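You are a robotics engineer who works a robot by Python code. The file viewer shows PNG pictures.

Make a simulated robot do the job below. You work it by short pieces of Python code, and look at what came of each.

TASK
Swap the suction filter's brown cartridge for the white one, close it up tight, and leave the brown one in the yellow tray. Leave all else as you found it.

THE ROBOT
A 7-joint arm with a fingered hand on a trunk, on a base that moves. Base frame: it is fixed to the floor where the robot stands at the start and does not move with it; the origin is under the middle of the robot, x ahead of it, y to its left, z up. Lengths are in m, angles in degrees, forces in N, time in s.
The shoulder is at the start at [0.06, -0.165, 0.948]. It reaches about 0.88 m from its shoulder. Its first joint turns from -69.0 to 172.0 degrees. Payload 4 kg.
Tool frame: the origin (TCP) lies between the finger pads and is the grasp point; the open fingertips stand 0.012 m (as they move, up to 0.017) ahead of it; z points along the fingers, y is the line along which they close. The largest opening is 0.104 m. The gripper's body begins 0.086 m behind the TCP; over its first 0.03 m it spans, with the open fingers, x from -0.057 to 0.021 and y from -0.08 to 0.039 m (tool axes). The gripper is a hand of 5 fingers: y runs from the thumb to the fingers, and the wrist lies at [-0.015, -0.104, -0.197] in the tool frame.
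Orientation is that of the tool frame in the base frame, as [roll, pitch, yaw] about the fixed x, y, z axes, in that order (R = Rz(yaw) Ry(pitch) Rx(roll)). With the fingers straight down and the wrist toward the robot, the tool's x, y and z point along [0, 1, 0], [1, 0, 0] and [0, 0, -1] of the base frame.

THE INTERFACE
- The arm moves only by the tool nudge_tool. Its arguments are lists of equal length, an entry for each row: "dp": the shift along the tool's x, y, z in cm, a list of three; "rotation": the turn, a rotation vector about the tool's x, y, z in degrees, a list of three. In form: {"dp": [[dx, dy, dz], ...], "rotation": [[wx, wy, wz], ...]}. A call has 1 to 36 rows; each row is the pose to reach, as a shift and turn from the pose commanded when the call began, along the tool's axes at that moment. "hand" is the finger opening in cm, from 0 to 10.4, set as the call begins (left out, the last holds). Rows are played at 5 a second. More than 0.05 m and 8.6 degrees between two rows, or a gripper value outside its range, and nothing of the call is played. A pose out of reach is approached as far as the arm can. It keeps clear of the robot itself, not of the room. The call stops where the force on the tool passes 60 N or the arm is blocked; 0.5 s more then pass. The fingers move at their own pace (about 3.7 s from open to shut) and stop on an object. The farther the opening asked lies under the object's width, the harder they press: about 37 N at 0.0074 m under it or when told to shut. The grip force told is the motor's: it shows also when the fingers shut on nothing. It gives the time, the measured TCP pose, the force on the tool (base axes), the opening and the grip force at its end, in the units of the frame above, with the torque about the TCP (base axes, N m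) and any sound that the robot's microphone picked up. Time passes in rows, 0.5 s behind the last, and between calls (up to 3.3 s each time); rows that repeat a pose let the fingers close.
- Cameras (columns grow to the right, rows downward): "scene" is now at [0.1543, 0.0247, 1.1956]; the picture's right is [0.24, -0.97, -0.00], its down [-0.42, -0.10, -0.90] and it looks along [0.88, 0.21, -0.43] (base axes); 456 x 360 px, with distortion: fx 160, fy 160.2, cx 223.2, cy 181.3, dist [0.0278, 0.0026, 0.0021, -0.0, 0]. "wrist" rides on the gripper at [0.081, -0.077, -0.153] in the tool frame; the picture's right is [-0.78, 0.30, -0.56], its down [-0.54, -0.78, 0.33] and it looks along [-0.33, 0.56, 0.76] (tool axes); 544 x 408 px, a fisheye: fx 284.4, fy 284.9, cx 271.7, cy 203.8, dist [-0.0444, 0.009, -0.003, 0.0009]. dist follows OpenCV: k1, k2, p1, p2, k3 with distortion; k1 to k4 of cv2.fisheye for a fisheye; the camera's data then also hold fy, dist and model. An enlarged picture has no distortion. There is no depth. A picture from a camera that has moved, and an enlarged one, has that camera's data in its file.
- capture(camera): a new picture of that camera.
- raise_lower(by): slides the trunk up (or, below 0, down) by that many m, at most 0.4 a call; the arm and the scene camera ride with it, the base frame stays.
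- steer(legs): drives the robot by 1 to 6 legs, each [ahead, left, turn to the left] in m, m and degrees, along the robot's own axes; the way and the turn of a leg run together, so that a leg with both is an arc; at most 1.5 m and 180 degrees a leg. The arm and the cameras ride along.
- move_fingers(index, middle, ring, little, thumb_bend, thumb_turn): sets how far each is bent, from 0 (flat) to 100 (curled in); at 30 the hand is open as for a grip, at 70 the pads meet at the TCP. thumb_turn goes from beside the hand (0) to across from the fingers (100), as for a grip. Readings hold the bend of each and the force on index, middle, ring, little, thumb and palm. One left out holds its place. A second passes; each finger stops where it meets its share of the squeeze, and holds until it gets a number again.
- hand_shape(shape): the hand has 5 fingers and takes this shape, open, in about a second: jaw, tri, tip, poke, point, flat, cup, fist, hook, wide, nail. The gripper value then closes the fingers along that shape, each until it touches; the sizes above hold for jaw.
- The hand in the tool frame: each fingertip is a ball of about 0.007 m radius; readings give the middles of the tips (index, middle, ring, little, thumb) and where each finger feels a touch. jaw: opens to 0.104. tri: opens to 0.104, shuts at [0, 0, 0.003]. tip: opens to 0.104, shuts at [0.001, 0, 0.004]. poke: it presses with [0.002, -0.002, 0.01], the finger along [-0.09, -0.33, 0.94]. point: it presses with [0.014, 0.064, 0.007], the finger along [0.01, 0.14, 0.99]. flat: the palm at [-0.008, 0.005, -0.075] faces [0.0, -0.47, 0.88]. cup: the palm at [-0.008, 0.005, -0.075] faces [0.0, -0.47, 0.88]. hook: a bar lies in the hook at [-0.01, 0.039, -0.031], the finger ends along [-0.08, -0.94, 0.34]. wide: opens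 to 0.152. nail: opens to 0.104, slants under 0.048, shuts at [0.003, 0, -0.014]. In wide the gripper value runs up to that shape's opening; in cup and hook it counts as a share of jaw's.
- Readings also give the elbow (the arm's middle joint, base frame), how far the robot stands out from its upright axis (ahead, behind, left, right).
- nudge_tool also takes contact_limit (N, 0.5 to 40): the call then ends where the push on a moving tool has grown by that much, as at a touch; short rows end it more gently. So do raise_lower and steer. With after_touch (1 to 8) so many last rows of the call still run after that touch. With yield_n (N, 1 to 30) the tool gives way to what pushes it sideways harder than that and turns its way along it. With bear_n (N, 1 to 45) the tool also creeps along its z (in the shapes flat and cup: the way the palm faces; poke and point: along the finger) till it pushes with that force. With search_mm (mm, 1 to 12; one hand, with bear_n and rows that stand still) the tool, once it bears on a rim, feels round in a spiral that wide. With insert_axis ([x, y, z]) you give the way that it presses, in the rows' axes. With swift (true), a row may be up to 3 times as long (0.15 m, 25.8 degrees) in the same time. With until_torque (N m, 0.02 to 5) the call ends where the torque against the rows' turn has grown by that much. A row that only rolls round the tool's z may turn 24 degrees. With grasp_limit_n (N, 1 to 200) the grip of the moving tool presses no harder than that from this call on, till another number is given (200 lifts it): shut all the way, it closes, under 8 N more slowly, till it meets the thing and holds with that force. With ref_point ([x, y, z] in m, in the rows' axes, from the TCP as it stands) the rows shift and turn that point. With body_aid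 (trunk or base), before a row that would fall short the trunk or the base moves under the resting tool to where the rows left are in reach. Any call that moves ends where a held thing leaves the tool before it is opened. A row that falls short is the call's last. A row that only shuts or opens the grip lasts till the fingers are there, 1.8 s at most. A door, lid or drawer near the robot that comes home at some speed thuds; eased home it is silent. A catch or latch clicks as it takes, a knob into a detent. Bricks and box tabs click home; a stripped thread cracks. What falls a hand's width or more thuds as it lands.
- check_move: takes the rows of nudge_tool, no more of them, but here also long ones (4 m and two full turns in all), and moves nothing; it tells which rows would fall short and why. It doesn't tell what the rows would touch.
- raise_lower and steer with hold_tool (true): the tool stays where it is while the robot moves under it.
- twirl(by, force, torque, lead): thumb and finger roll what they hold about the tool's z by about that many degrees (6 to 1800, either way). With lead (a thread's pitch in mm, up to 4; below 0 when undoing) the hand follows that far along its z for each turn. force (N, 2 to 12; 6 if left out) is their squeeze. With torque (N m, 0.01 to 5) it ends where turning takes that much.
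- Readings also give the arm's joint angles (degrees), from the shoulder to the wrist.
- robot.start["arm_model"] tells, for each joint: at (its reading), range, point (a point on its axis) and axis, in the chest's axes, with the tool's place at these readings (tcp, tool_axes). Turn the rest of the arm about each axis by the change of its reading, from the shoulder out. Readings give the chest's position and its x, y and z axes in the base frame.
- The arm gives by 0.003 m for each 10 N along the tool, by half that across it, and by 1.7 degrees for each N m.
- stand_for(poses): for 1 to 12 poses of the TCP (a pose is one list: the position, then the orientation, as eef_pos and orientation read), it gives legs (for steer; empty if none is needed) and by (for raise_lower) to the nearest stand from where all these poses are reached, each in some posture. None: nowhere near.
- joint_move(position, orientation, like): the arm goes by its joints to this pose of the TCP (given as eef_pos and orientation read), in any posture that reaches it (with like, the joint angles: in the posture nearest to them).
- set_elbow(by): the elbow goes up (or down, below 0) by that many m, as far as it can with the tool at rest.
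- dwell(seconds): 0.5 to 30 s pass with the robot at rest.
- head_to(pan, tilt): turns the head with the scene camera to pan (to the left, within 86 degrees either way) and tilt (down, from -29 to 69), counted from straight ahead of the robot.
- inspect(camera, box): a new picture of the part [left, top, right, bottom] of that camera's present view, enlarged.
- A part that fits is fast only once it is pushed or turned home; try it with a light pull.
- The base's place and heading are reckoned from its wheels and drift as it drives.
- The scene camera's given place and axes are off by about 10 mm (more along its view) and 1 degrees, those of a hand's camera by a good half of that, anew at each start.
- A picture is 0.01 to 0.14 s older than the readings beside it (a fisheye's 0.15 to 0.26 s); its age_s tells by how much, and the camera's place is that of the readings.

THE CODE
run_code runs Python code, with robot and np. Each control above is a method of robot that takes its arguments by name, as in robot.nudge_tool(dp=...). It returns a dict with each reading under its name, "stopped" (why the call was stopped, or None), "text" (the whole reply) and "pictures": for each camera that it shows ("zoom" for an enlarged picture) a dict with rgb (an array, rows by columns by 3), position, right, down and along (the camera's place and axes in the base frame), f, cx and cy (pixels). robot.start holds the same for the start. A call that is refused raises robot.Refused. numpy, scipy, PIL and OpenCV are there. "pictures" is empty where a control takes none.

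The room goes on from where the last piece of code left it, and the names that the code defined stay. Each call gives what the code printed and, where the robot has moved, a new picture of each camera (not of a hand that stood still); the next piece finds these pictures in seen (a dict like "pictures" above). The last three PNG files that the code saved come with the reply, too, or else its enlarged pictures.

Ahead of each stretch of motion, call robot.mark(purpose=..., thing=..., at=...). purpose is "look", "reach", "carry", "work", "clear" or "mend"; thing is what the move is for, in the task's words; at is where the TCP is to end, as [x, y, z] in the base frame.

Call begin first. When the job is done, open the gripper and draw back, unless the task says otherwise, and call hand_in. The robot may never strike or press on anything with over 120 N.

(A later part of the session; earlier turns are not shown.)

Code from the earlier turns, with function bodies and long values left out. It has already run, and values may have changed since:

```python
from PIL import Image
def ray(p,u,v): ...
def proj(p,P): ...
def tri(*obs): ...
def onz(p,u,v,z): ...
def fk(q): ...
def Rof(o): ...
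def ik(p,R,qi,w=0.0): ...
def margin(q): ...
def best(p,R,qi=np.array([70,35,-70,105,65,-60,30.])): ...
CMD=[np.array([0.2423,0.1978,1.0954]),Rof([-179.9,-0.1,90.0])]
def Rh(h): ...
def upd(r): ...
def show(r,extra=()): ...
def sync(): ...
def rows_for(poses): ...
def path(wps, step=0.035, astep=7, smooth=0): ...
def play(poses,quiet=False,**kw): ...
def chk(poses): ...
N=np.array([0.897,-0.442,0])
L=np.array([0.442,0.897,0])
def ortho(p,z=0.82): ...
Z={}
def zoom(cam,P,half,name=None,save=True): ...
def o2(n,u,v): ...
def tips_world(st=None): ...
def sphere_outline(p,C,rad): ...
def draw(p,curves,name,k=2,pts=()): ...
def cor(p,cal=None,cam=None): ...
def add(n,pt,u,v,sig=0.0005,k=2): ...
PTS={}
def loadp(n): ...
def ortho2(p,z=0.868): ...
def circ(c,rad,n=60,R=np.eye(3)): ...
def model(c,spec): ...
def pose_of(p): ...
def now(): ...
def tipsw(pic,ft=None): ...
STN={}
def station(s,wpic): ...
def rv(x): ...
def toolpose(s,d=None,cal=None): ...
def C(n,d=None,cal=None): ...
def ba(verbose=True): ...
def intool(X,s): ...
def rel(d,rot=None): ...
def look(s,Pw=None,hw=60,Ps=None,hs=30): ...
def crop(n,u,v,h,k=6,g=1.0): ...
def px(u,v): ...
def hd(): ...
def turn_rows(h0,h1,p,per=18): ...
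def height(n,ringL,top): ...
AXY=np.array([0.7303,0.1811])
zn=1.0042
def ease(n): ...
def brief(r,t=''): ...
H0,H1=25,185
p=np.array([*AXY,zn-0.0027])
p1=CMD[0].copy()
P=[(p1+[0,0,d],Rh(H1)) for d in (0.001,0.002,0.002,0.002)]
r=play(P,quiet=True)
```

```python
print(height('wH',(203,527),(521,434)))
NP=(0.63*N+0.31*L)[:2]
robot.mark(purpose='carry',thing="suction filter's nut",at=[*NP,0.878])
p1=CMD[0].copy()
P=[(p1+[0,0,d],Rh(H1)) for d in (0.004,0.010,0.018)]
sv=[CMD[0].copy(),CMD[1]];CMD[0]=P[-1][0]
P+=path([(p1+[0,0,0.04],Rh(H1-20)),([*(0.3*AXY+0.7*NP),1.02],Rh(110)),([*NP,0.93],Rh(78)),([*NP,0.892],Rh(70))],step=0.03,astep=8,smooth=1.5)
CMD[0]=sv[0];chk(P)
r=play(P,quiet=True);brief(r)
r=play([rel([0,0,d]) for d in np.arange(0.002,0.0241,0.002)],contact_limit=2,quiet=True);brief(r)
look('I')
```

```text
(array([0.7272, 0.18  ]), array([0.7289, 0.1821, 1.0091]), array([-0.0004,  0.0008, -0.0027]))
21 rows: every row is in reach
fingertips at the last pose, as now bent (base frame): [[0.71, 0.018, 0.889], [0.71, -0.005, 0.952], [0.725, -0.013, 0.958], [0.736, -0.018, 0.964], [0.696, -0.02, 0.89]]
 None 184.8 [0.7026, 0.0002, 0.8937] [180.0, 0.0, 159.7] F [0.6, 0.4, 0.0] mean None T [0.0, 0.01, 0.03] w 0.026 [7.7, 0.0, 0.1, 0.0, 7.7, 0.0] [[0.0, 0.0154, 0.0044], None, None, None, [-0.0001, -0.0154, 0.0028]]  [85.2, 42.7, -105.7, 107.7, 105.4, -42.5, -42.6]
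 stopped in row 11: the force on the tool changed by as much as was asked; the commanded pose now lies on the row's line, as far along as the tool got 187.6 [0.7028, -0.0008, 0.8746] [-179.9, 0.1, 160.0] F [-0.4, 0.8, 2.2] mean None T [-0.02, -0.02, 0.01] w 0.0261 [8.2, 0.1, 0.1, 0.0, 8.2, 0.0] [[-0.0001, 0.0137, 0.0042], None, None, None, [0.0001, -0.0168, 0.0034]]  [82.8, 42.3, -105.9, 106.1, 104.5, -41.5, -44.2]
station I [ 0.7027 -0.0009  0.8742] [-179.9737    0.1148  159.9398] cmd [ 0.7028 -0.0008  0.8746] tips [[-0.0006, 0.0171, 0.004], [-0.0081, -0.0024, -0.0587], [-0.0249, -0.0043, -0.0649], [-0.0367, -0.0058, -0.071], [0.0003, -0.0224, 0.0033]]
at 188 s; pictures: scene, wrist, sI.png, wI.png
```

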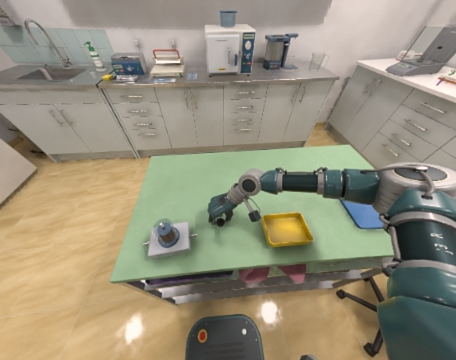

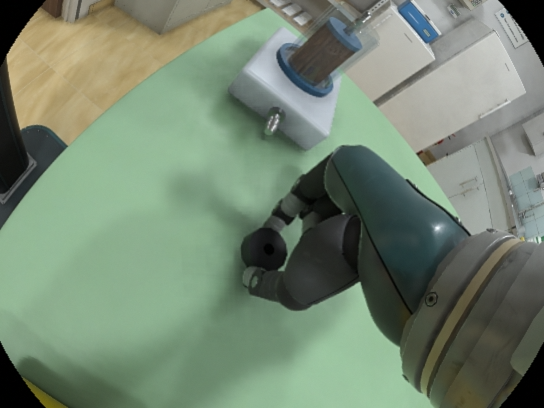

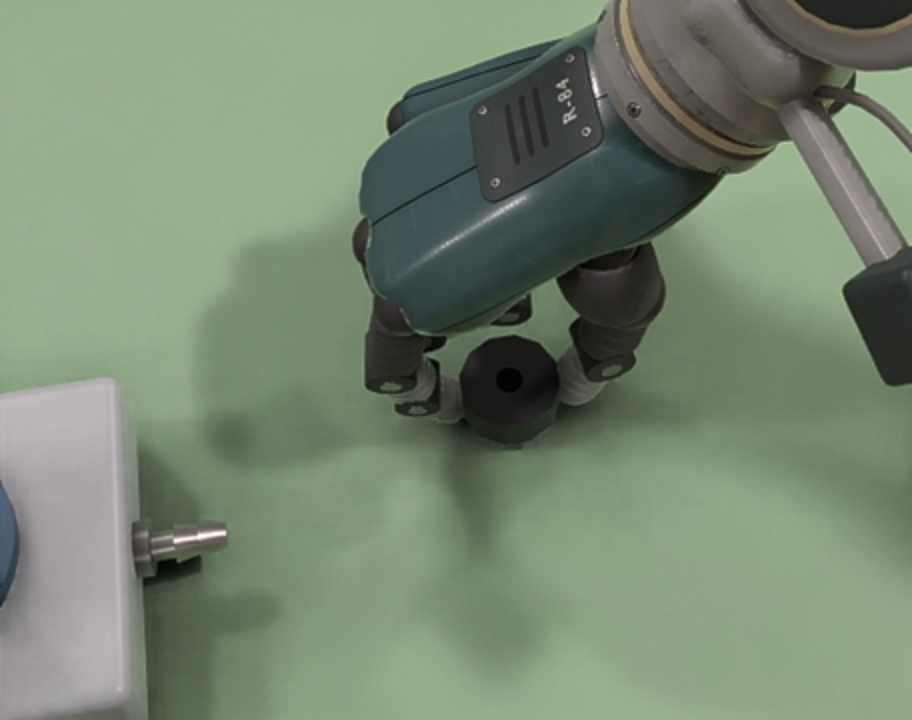

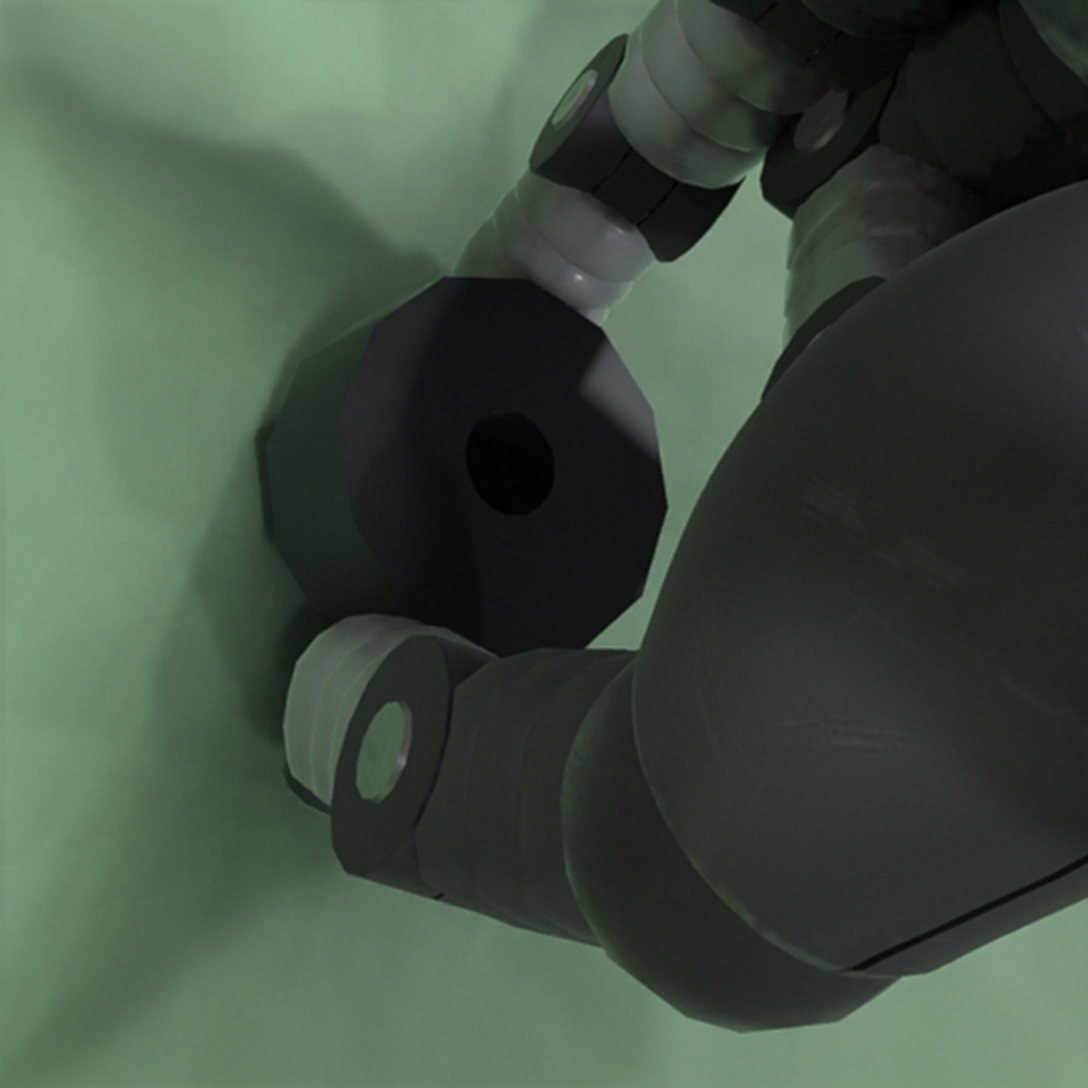

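```python
def zbox(cam,box,n,st):
    z=dict(robot.inspect(camera=cam,box=box)['pictures']['zoom'],cam=cam,st=st);Z[n]=z;draw(z,[],n);return z
zbox('wrist',[270,0,400,105],'wI2','I');zbox('scene',[136,208,200,258],'sI2','I');
NUTPOSE=(CMD[0].copy(),CMD[1].copy())
```

```text
at 188 s; pictures: wI2.png, sI2.png
```

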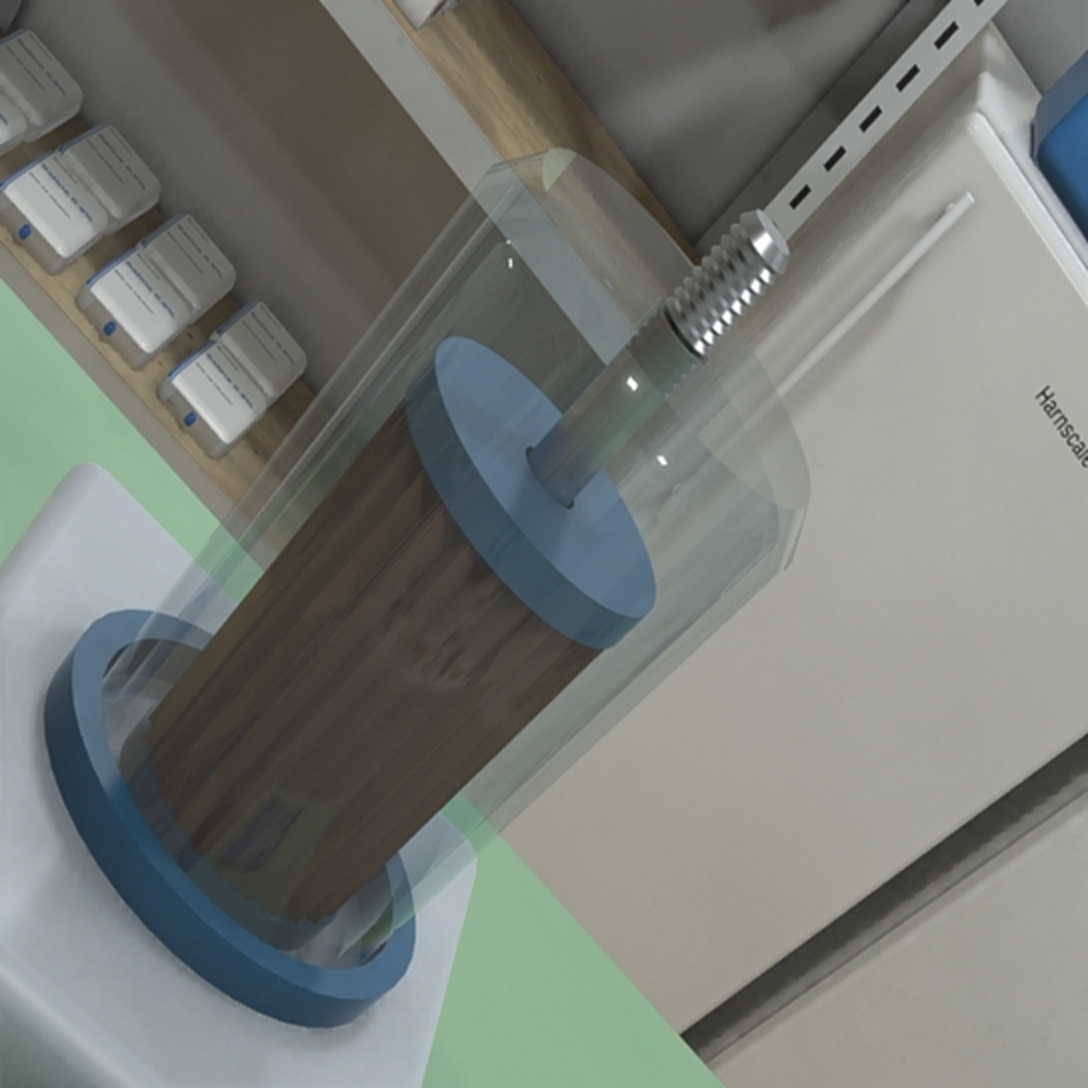

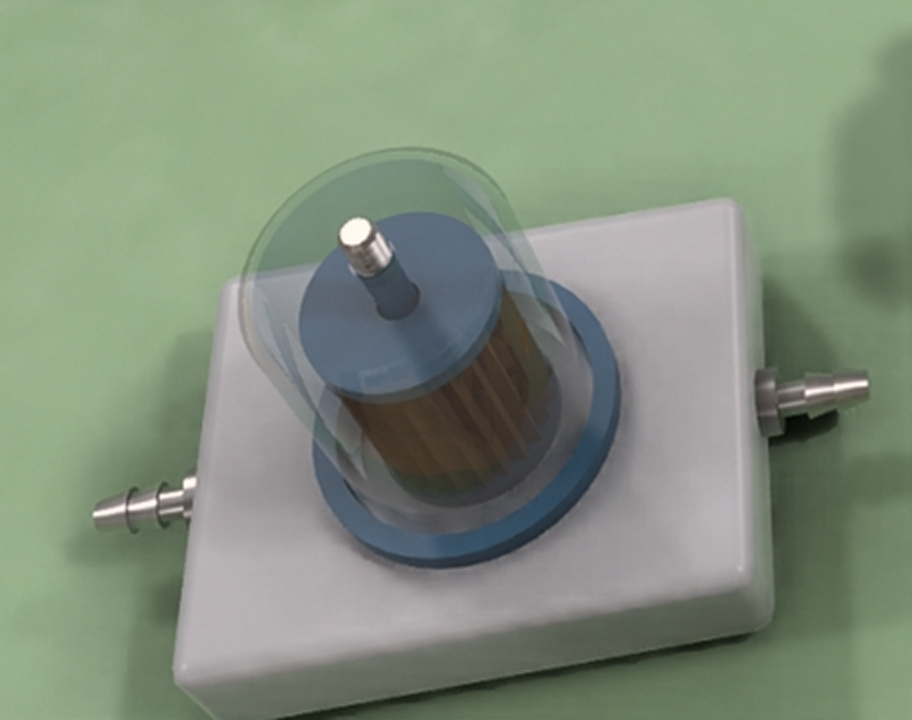

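```python
add('wI2','rod',773,233,0.0005);add('sI2','rod',356,233,0.0005);add('sI2','bL',96,518,0.001);add('sI2','bR',867,385,0.001)
add('wI2','ctop',553,473,0.0006);add('sI2','ctop',397,299,0.0006)
ba()
robot.mark(purpose='clear',thing="suction filter's nut",at=[*NP,0.95])
r=play([rel([0,0,0])],hand=4.6,quiet=True);brief(r)
r=play(path([([*NP,0.93],Rh(70)),([*(0.2*AXY+0.8*NP),1.0],Rh(73))],step=0.03,smooth=1),quiet=True);brief(r)
robot.mark(purpose='reach',thing="suction filter's bowl",at=[*AXY,0.962])
r=upd(robot.hand_shape(shape='tri'));brief(r);print(r['fingertips'])
P=path([([*(0.6*AXY+0.4*NP),1.035],Rh(77)),([*AXY,1.025],Rh(80))],step=0.025,smooth=1)
r=play(P+[P[-1]],hand=7.6,quiet=True);brief(r)
look('J',Pw=[*AXY,1.0],hw=85,hs=34)
```

```text
{'scene': array([-0.0063, -0.0101, -0.0029, -0.0013, -0.0153, -0.0129]), 'wrist': array([ 0.0034,  0.0037, -0.0097, -0.0004,  0.0061,  0.0031]), 'odo': array([-0.0038, -0.0022,  0.0019])}
res [('wB', 'nut', 1.7, 1.0), ('wB', 'bL', 2.2, 1.2), ('wB', 'cFR', -0.4, 1.4), ('wB', 't', 1.5, -0.1)]
{'0': [0.0, 0.0, 0.1], 'A': [-0.5, 0.2, -0.2], 'B': [0.8, -0.8, -0.0], 'C': [-0.0, 0.3, 0.2], 'D': [-0.4, 0.4, -0.1], 'F': [-0.1, -0.1, -0.1], 'I': [0.1, -0.0, 0.1]}
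bL [0.7597 0.2681 0.8811] [0.0008 0.0009 0.0018]
bR [0.7    0.0952 0.8808] [0.0008 0.0007 0.0018]
cFR [0.7539 0.1065 0.8957] [0.0014 0.0008 0.0023]
ctop [0.73   0.1812 0.9619] [0.0011 0.001  0.0012]
nut [0.7299 0.1811 0.9996] [0.0008 0.0006 0.0013]
rod [0.7299 0.1811 0.9931] [0.0011 0.0009 0.0011]
 None 189.7 [0.7028, -0.0022, 0.875] [-179.9, 0.1, 159.9] F [0.6, -0.7, -0.7] mean [-0.06, -0.08, 0.39] T [-0.03, -0.02, 0.03] w 0.0459 [0.0, 0.0, 0.0, 0.1, 0.1, 0.1] None  [82.9, 42.4, -105.9, 106.3, 104.4, -41.4, -44.0]
 None 191.4 [0.7083, 0.0364, 0.9993] [179.9, 0.4, 163.1] F [0.7, 0.9, -0.2] mean None T [0.0, -0.05, -0.02] w 0.0459 [0.1, 0.0, 0.1, 0.0, 0.0, 0.0] None  [94.5, 39.9, -98.5, 111.7, 111.4, -51.4, -35.6]
 None 192.3 [0.7082, 0.0362, 0.9989] [179.8, 0.4, 163.0] F [-0.1, -0.9, 0.8] mean None T [-0.01, 0.01, -0.02] w 0.0939 [0.1, 0.0, 0.1, 0.0, 0.0, 0.0] None  [94.4, 39.9, -98.5, 111.7, 111.4, -51.4, -35.7]
[[0.0078, 0.0561, 0.004], [-0.0098, 0.0543, 0.0041], [-0.0247, -0.0069, -0.0559], [-0.0364, -0.0092, -0.0623], [-0.0001, -0.0592, 0.0014]]
 None 194.6 [0.7305, 0.1805, 1.0241] [180.0, 0.2, 169.8] F [0.2, 0.5, -0.4] mean None T [0.01, -0.01, 0.02] w 0.0748 [0.1, 0.0, 0.1, 0.1, 0.0, 0.0] None  [97.8, 17.1, -97.3, 105.3, 109.8, -48.6, -24.1]
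station J [0.7301 0.1811 1.0243] [-179.9963    0.2217  169.7694] cmd [0.7303 0.1811 1.025 ] tips [[0.0077, 0.0446, 0.0033], [-0.0084, 0.0454, 0.0042], [-0.0254, -0.0071, -0.0551], [-0.0371, -0.0082, -0.062], [-0.0003, -0.0463, 0.0034]]
at 195 s; pictures: scene, wrist, sJ.png, wJ.png
```

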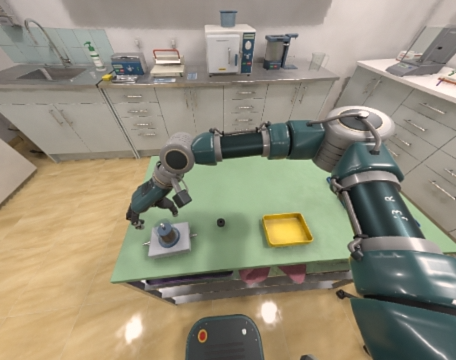

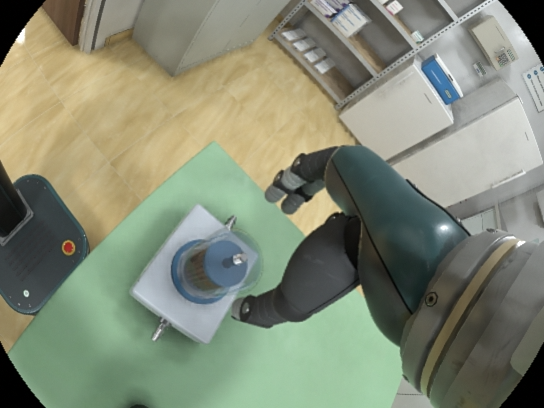

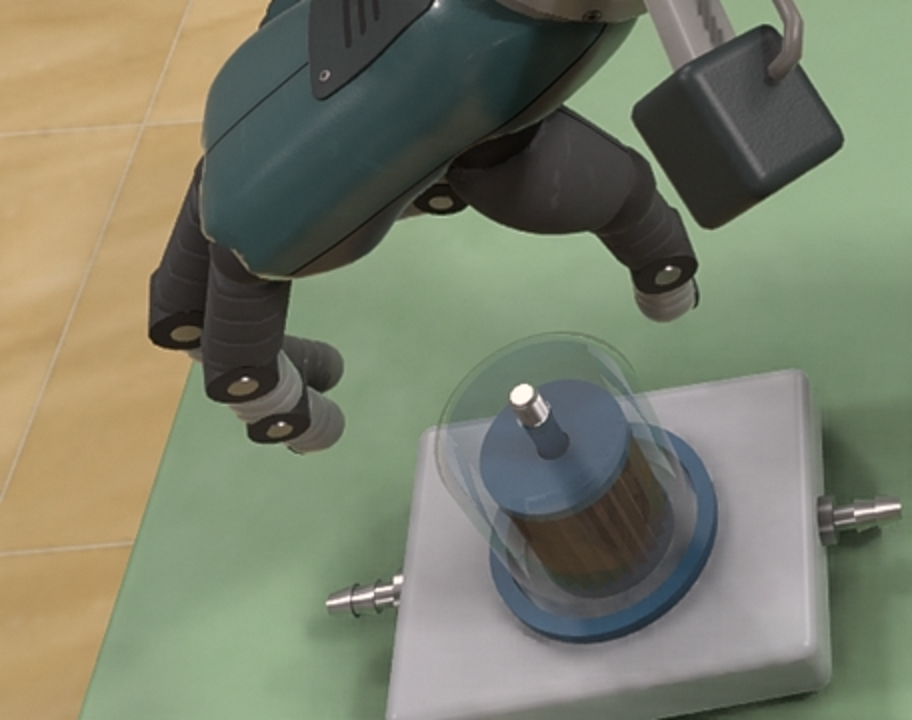

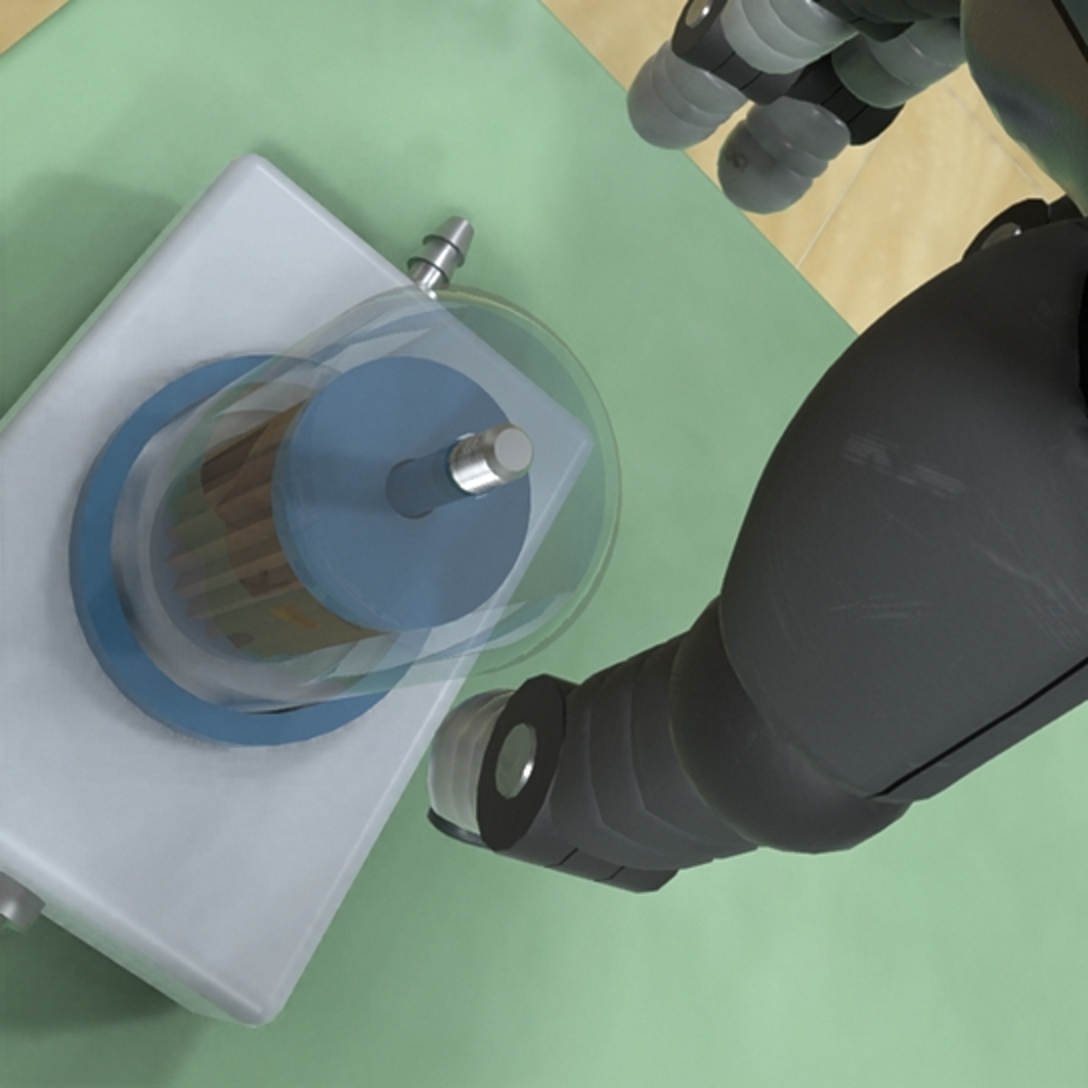

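```python
add('wJ','rod',513,451,0.0004);add('wJ','bL',462,220,0.001);add('sJ','rod',523,395,0.0005);add('sJ','bL',328,606,0.001);add('sJ','bR',899,507,0.001)
ft=STN['J']['ft'];add('wJ',ft[0],672,103,0.0007);add('wJ',ft[1],762,169,0.0007);add('sJ',ft[0],317,425,0.0007);add('sJ',ft[1],317,365,0.0007);add('sJ',ft[4],664,295,0.0007)
ba();d=intool(PTS['rod'],'J');print(d)
P=path([(rel([d[0]+0.0003,d[1],0])[0]*[1,1,0]+[0,0,0.968],Rh(80))],step=0.015)
r=play(P,quiet=True);brief(r)
r=play([rel([0,0,0])],hand=0,grasp_limit_n=12,quiet=True);brief(r)
look('K',Pw=[*AXY,0.96],hw=85,hs=34)
```

```text
{'scene': array([-0.0054, -0.0101, -0.0035, -0.0006, -0.0168, -0.0138]), 'wrist': array([ 0.0036,  0.0037, -0.0095, -0.0002,  0.0054,  0.0034]), 'odo': array([-0.0041, -0.0024,  0.0019])}
res [('wB', 'nut', 1.7, 1.0), ('wB', 'bL', 2.2, 1.2), ('wB', 'cFR', -0.4, 1.4), ('wB', 't', 1.4, -0.0), ('sJ', 't', -1.1, 2.1)]
{'0': [0.1, 0.0, 0.2], 'A': [-0.5, 0.2, -0.1], 'B': [0.8, -0.8, 0.0], 'C': [-0.0, 0.3, 0.2], 'D': [-0.4, 0.4, -0.1], 'F': [-0.0, -0.0, -0.0], 'I': [0.1, -0.1, -0.1], 'J': [-0.1, 0.1, 0.1]}
bL [0.7597 0.2682 0.8809] [0.0008 0.0008 0.0017]
bR [0.7    0.0951 0.8808] [0.0007 0.0007 0.0017]
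cFR [0.7538 0.1066 0.8957] [0.0014 0.0008 0.0023]
ctop [0.7301 0.1811 0.9617] [0.001  0.0008 0.0011]
nut [0.7298 0.1811 0.9997] [0.0008 0.0005 0.0013]
rod [0.7299 0.1809 0.9929] [0.0008 0.0006 0.001 ]
[ 0.0002 -0.0003  0.0315]
 None 196.1 [0.729, 0.1806, 0.9694] [180.0, 0.2, 169.8] F [0.0, 0.0, 0.8] mean None T [-0.01, -0.01, -0.02] w 0.075 [0.1, 0.1, 0.1, 0.0, 0.0, 0.0] None  [93.8, 16.5, -102.4, 105.0, 105.4, -43.4, -25.1]
 None 197.8 [0.7303, 0.1793, 0.9689] [-179.9, 0.2, 169.8] F [-0.7, -0.1, -1.4] mean [-0.15, 0.26, -0.02] T [-0.01, 0.01, 0.01] w 0.0507 [5.8, 5.9, 0.0, 0.0, 11.5, 0.0] [[0.0072, 0.0276, 0.0039], [-0.0064, 0.0279, 0.0036], None, None, [0.0002, -0.0292, 0.0031]]  [93.8, 16.4, -102.4, 104.9, 105.4, -43.5, -25.1]
station K [0.7298 0.1801 0.9685] [-179.9305    0.2271  169.7177] cmd [0.7298 0.1809 0.968 ] tips [[0.0094, 0.0316, 0.0038], [-0.0093, 0.0321, 0.003], [-0.0253, -0.0073, -0.0596], [-0.0351, -0.0073, -0.0653], [-0.0003, -0.0342, 0.003]]
at 198 s; pictures: scene, wrist, sK.png, wK.png
```

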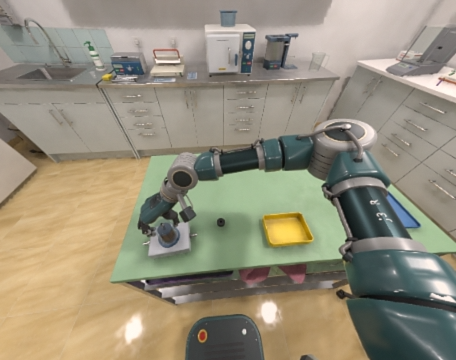

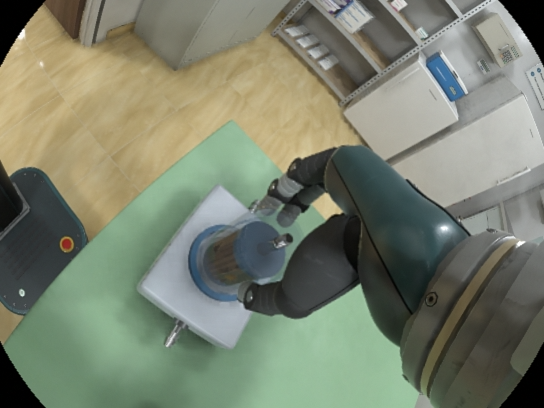

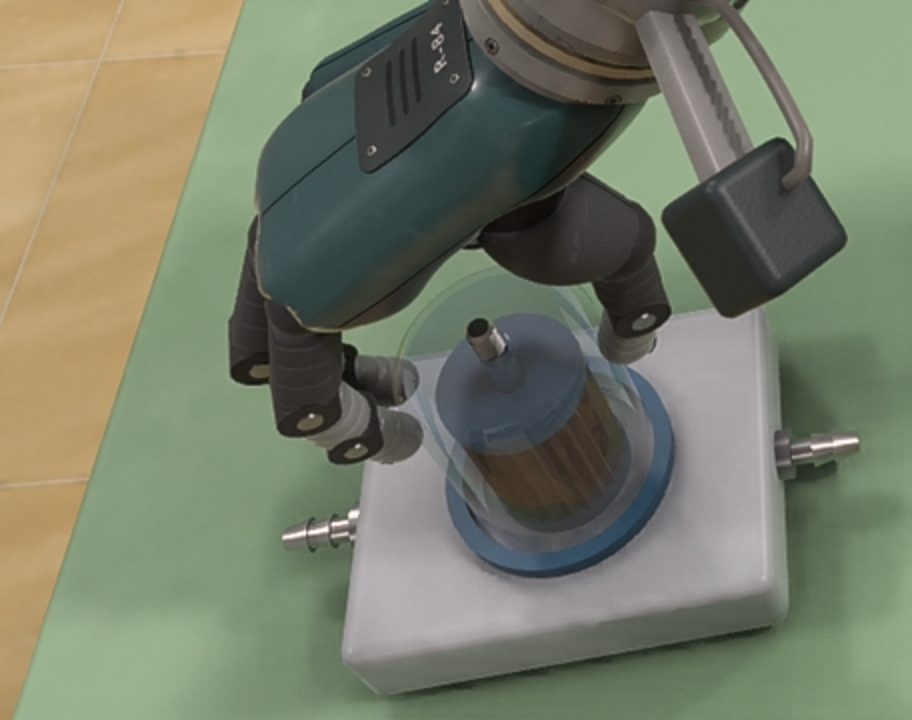

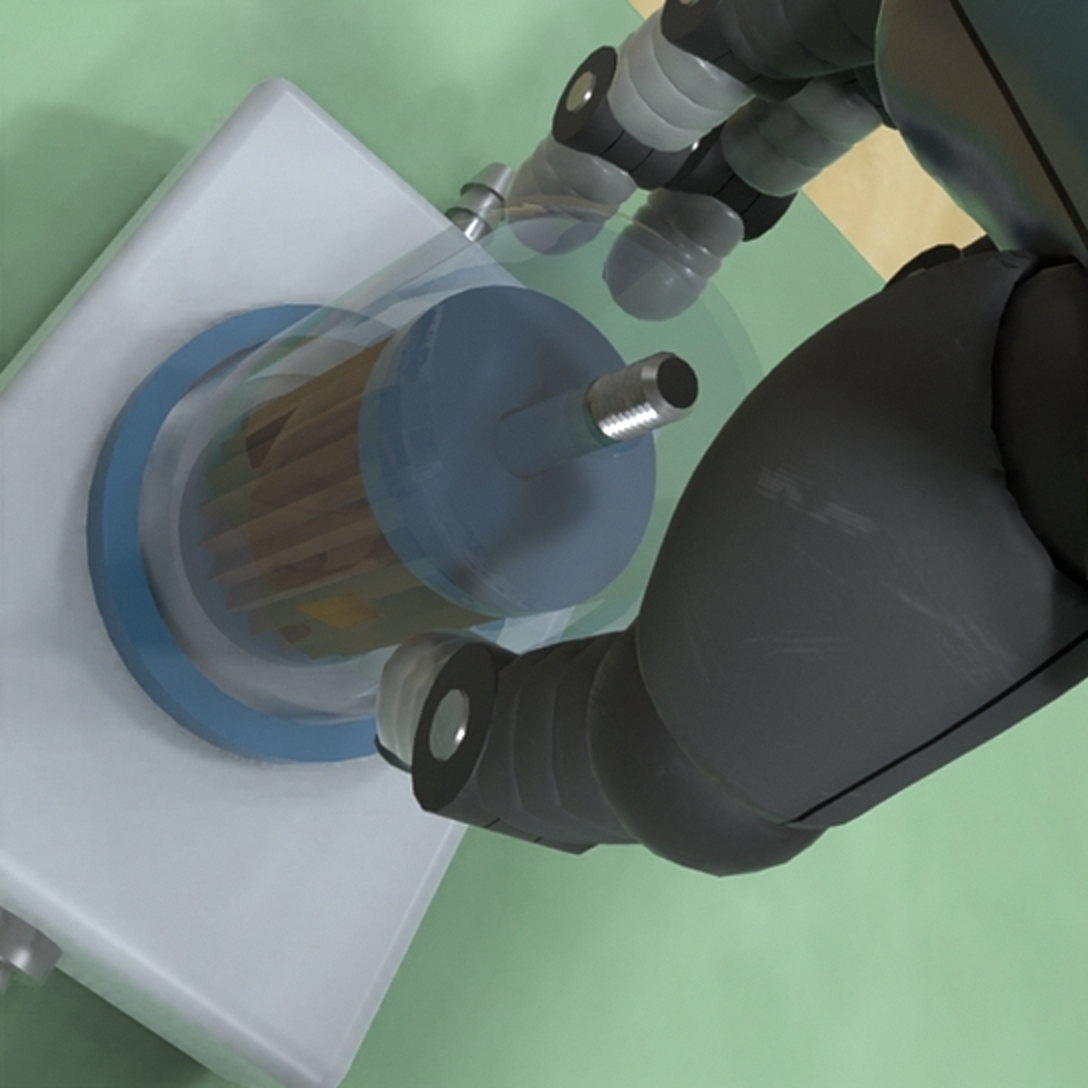

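```python
BP=(0.72*N+0.40*L)[:2];print(BP)
robot.mark(purpose='carry',thing="suction filter's bowl",at=[*BP,0.93])
r=play([rel([0,0,-d]) for d in (0.003,0.008,0.013,0.018)],contact_limit=8,quiet=True);brief(r)
if not r['stopped']:
    p=CMD[0]
    r=play(path([([p[0],p[1],1.082],Rh(80))],step=0.018),quiet=True);brief(r)
look('L',Pw=[*AXY,1.02],hw=95,Ps=[*AXY,1.0],hs=40)
```

```text
[0.8226 0.0406]
 None 199.1 [0.7291, 0.1806, 0.9879] [-179.9, 0.2, 169.8] F [-0.2, 0.3, 0.2] mean None T [-0.01, 0.01, 0.0] w 0.05 [5.6, 5.5, 0.1, 0.0, 11.1, 0.0] [[0.0064, 0.0281, 0.0041], [-0.0073, 0.0277, 0.0043], None, None, [0.0001, -0.029, 0.0029]]  [95.1, 16.8, -100.6, 105.3, 106.8, -45.2, -24.6]
 None 201.1 [0.7282, 0.1825, 1.0816] [180.0, 0.2, 169.8] F [-0.2, 0.5, -0.5] mean None T [0.02, -0.01, -0.02] w 0.05 [5.7, 5.5, 0.1, 0.1, 11.1, 0.1] [[0.0073, 0.0282, 0.0038], [-0.0074, 0.0266, 0.0043], None, None, [0.0, -0.0284, 0.0026]]  [103.0, 17.3, -92.8, 104.6, 115.8, -53.3, -23.5]
station L [0.7282 0.1827 1.0817] [-179.9887    0.2377  169.7789] cmd [0.7298 0.1809 1.082 ] tips [[0.0094, 0.0316, 0.0038], [-0.0093, 0.0321, 0.003], [-0.0251, -0.0041, -0.0664], [-0.0373, -0.0048, -0.0703], [-0.0003, -0.0342, 0.003]]
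at 201 s; pictures: scene, wrist, sL.png, wL.png
```

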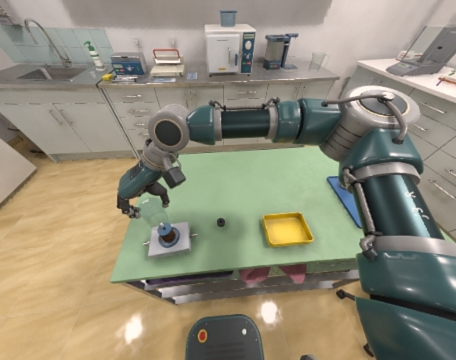

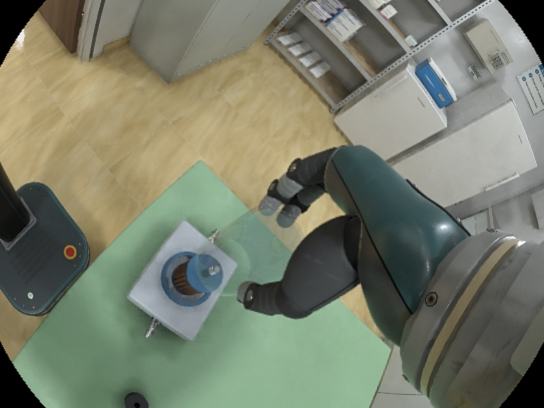

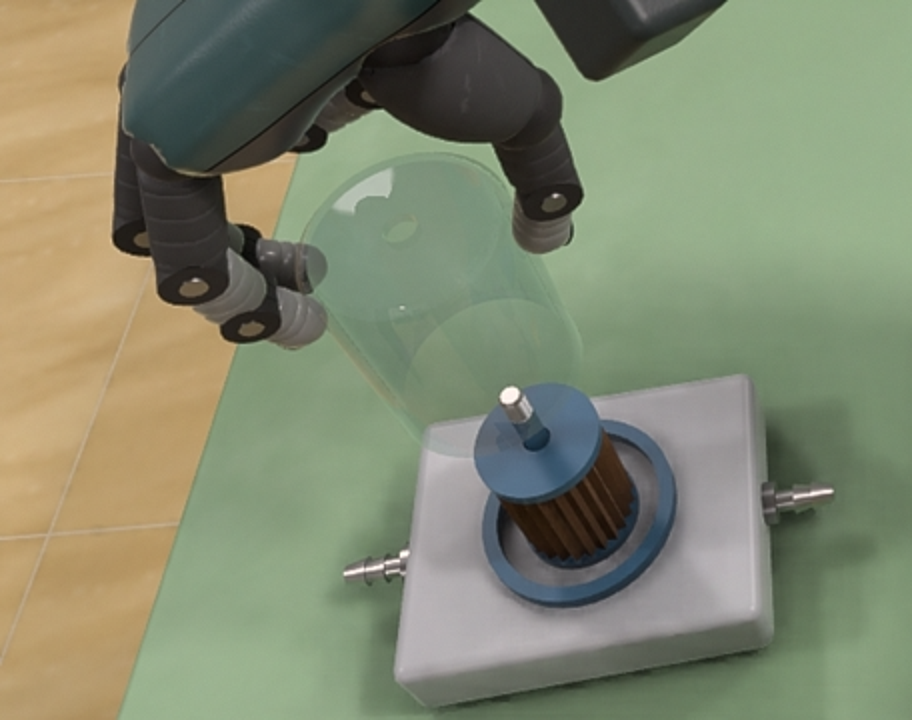

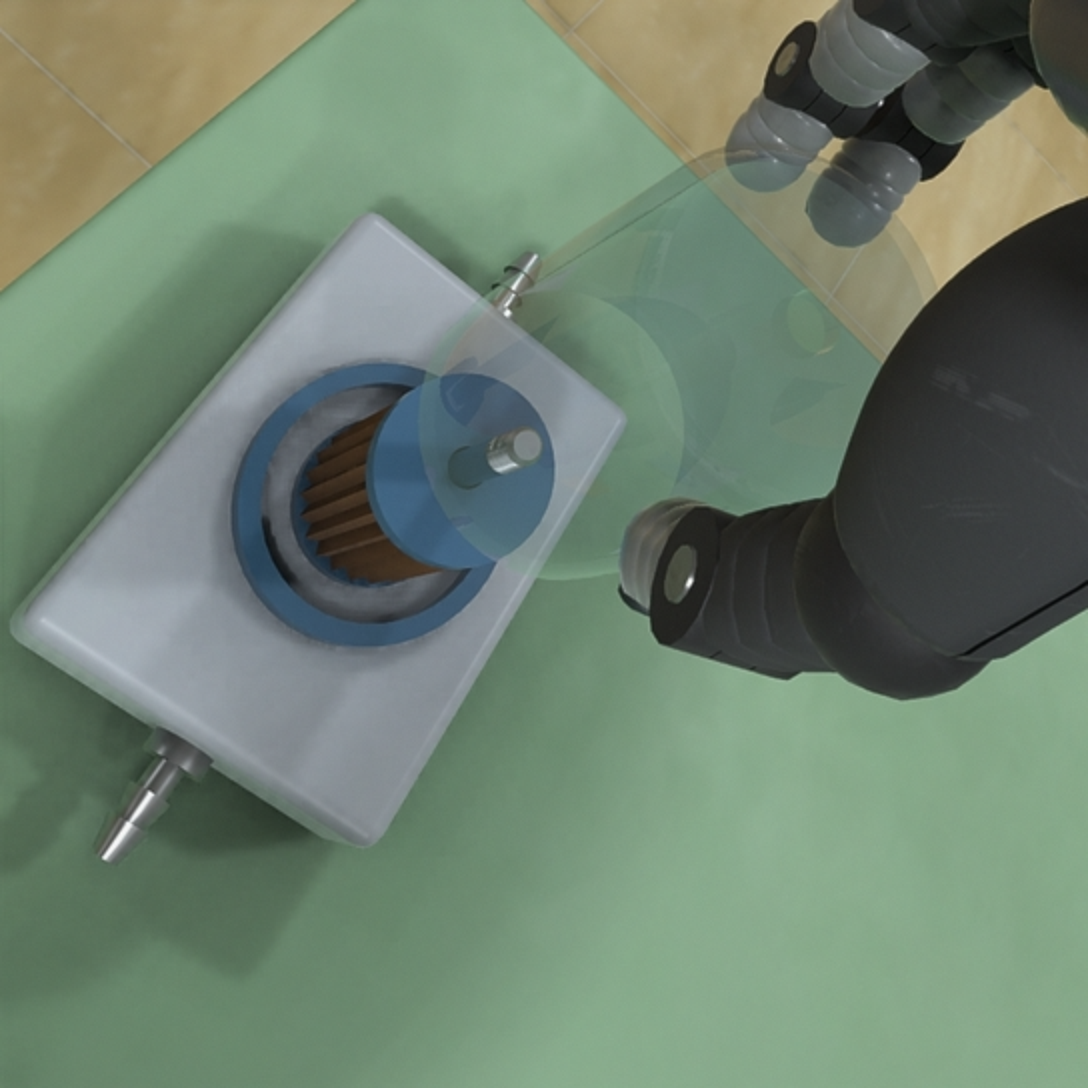

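```python
BP=(0.745*N+0.41*L)[:2]
robot.mark(purpose='carry',thing="suction filter's bowl",at=[*BP,0.93])
P=path([([*(0.25*AXY+0.75*BP),1.082],Rh(80)),([*BP,1.02],Rh(80)),([*BP,0.94],Rh(80))],step=0.028,smooth=1.2)
r=play(P,quiet=True);brief(r)
r=play([rel([0,0,d]) for d in np.arange(0.002,0.0201,0.002)],contact_limit=2,quiet=True);brief(r)
look('M',Pw=[*BP,0.91],hw=85,Ps=[*BP,0.91],hs=30)
```

```text
None 204.1 [0.8502, 0.0384, 0.9401] [180.0, 0.2, 169.8] F [0.6, -0.3, -0.9] mean None T [-0.03, 0.0, -0.02] w 0.05 [5.8, 5.5, 0.0, 0.0, 11.2, 0.1] [[0.0072, 0.028, 0.0038], [-0.0074, 0.0278, 0.0042], None, None, [-0.0001, -0.029, 0.0032]]  [84.3, 18.0, -93.8, 71.6, 118.5, -61.8, -61.7]
 stopped in row 7: the force on the tool changed by as much as was asked; the commanded pose now lies on the row's line, as far along as the tool got 206.0 [0.8495, 0.0393, 0.9303] [180.0, 0.2, 169.8] F [-0.3, 0.2, 0.5] mean None T [0.06, 0.03, 0.02] w 0.0497 [5.7, 5.6, 0.0, 0.1, 11.3, 0.1] [[0.0075, 0.0282, 0.004], [-0.0065, 0.0281, 0.0039], None, None, [-0.0011, -0.0278, 0.0027]]  [83.1, 17.6, -93.7, 70.8, 117.9, -61.4, -62.3]
station M [0.8502 0.0395 0.9303] [-179.955     0.1882  169.7831] cmd [0.8495 0.0393 0.9303] tips [[0.0094, 0.0316, 0.0038], [-0.0093, 0.0321, 0.003], [-0.0251, -0.0041, -0.0664], [-0.0373, -0.0048, -0.0703], [-0.0007, -0.034, 0.0034]]
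at 206 s; pictures: scene, wrist, sM.png, wM.png
```

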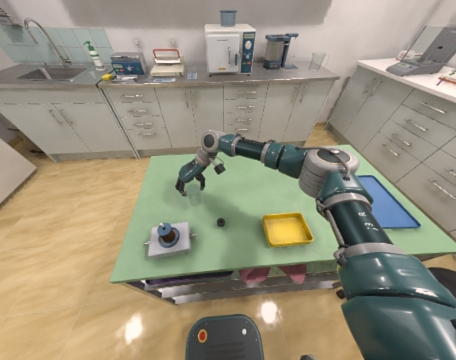

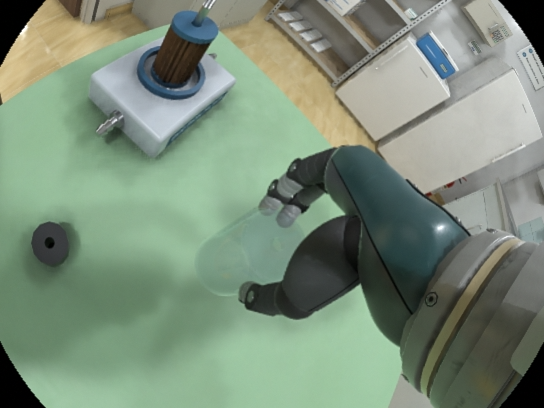

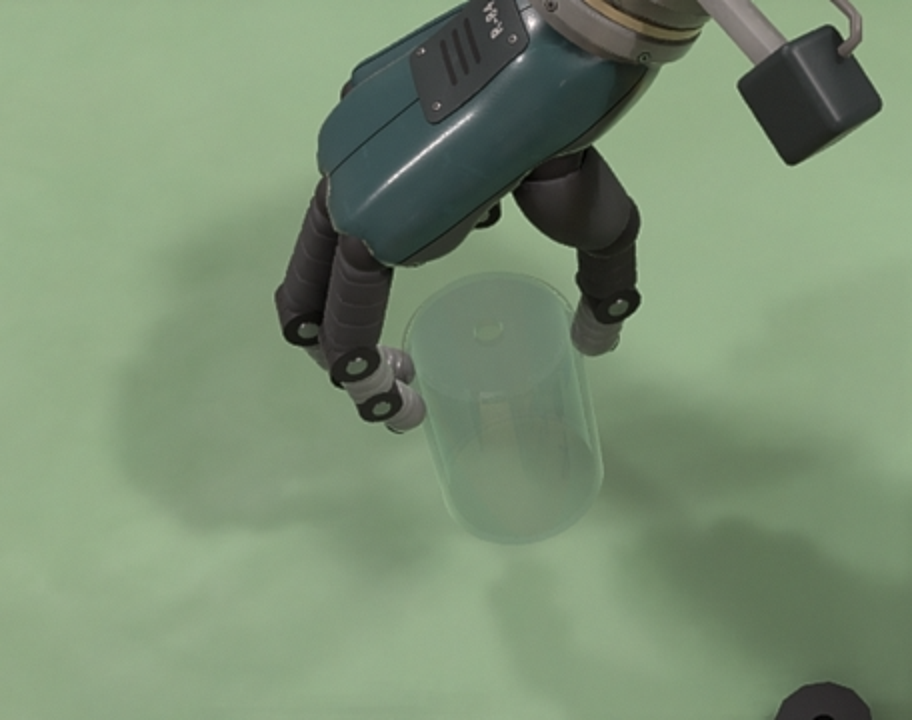

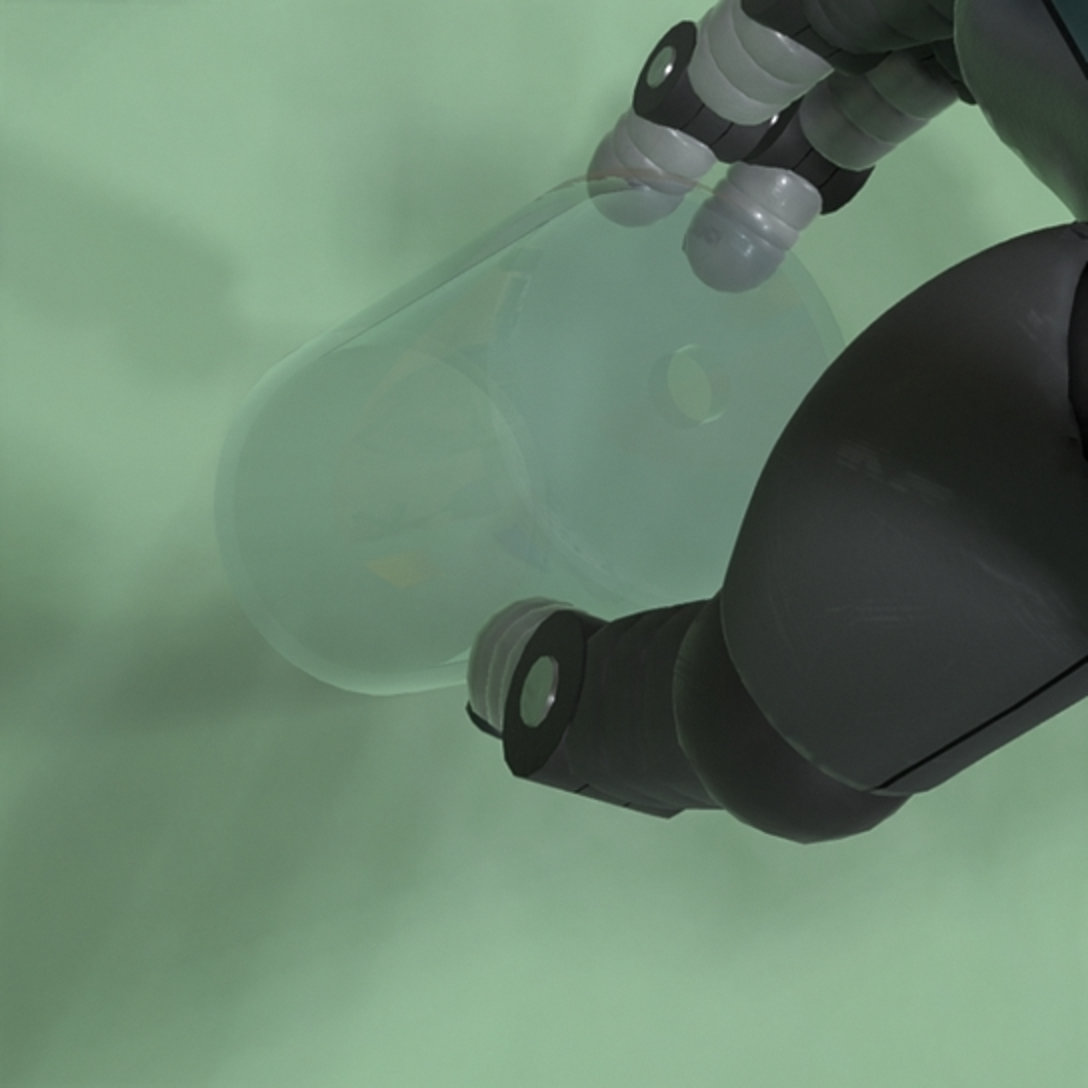

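```python
BOWLPOSE=(STN['M']['p'].copy(),Rh(80))
zbox('wrist',[15,208,85,278],'wMn','M')
robot.mark(purpose='clear',thing="suction filter's bowl",at=[*BP,1.0])
r=play([rel([0,0,0])],hand=7.0,quiet=True);brief(r)
robot.mark(purpose='reach',thing="brown cartridge",at=[*AXY,0.952])
AXY=np.array([0.7299,0.181]);b=CMD[0][:2]
P=path([([*b,1.0],Rh(80)),([*(0.3*AXY+0.7*b),1.03],Rh(80)),([*AXY,1.03],Rh(80)),([*AXY,0.995],Rh(80))],step=0.028,smooth=1.0)
r=play(P,quiet=True);brief(r)
r=play(path([([*AXY,0.952],Rh(80))],step=0.014),hand=5.8,quiet=True);brief(r)
look('N',Pw=[*AXY,0.955],hw=75,hs=30)
```

```text
None 207.5 [0.8494, 0.0391, 0.9304] [180.0, 0.2, 169.8] F [0.4, -0.7, 0.2] mean [-0.04, 0.31, 0.15] T [0.01, -0.03, -0.03] w 0.0691 [0.0, 0.0, 0.0, 0.1, 0.1, 0.0] None  [83.2, 17.6, -93.7, 70.9, 117.8, -61.4, -62.2]
 None 210.6 [0.7279, 0.1816, 0.9945] [180.0, 0.2, 170.3] F [-0.4, -0.2, 0.0] mean None T [0.0, -0.02, -0.02] w 0.0691 [0.0, 0.0, 0.1, 0.0, 0.0, 0.1] None  [94.9, 17.1, -98.5, 105.5, 107.2, -47.3, -24.7]
 None 211.8 [0.7293, 0.1818, 0.9524] [180.0, 0.1, 170.3] F [-1.0, 1.2, 0.2] mean None T [0.04, -0.01, 0.02] w 0.0569 [0.0, 0.0, 0.0, 0.0, 0.0, 0.1] None  [91.9, 16.3, -102.3, 104.2, 104.4, -43.7, -26.1]
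station N [0.7294 0.1825 0.9515] [179.9494   0.0122 170.2542] cmd [0.7299 0.181  0.952 ] tips [[0.009, 0.037, 0.0038], [-0.0083, 0.0355, 0.0042], [-0.0243, -0.0069, -0.0554], [-0.0372, -0.008, -0.0625], [0.0001, -0.0371, 0.0028]]
at 212 s; pictures: scene, wrist, wMn.png, sN.png, wN.png
```

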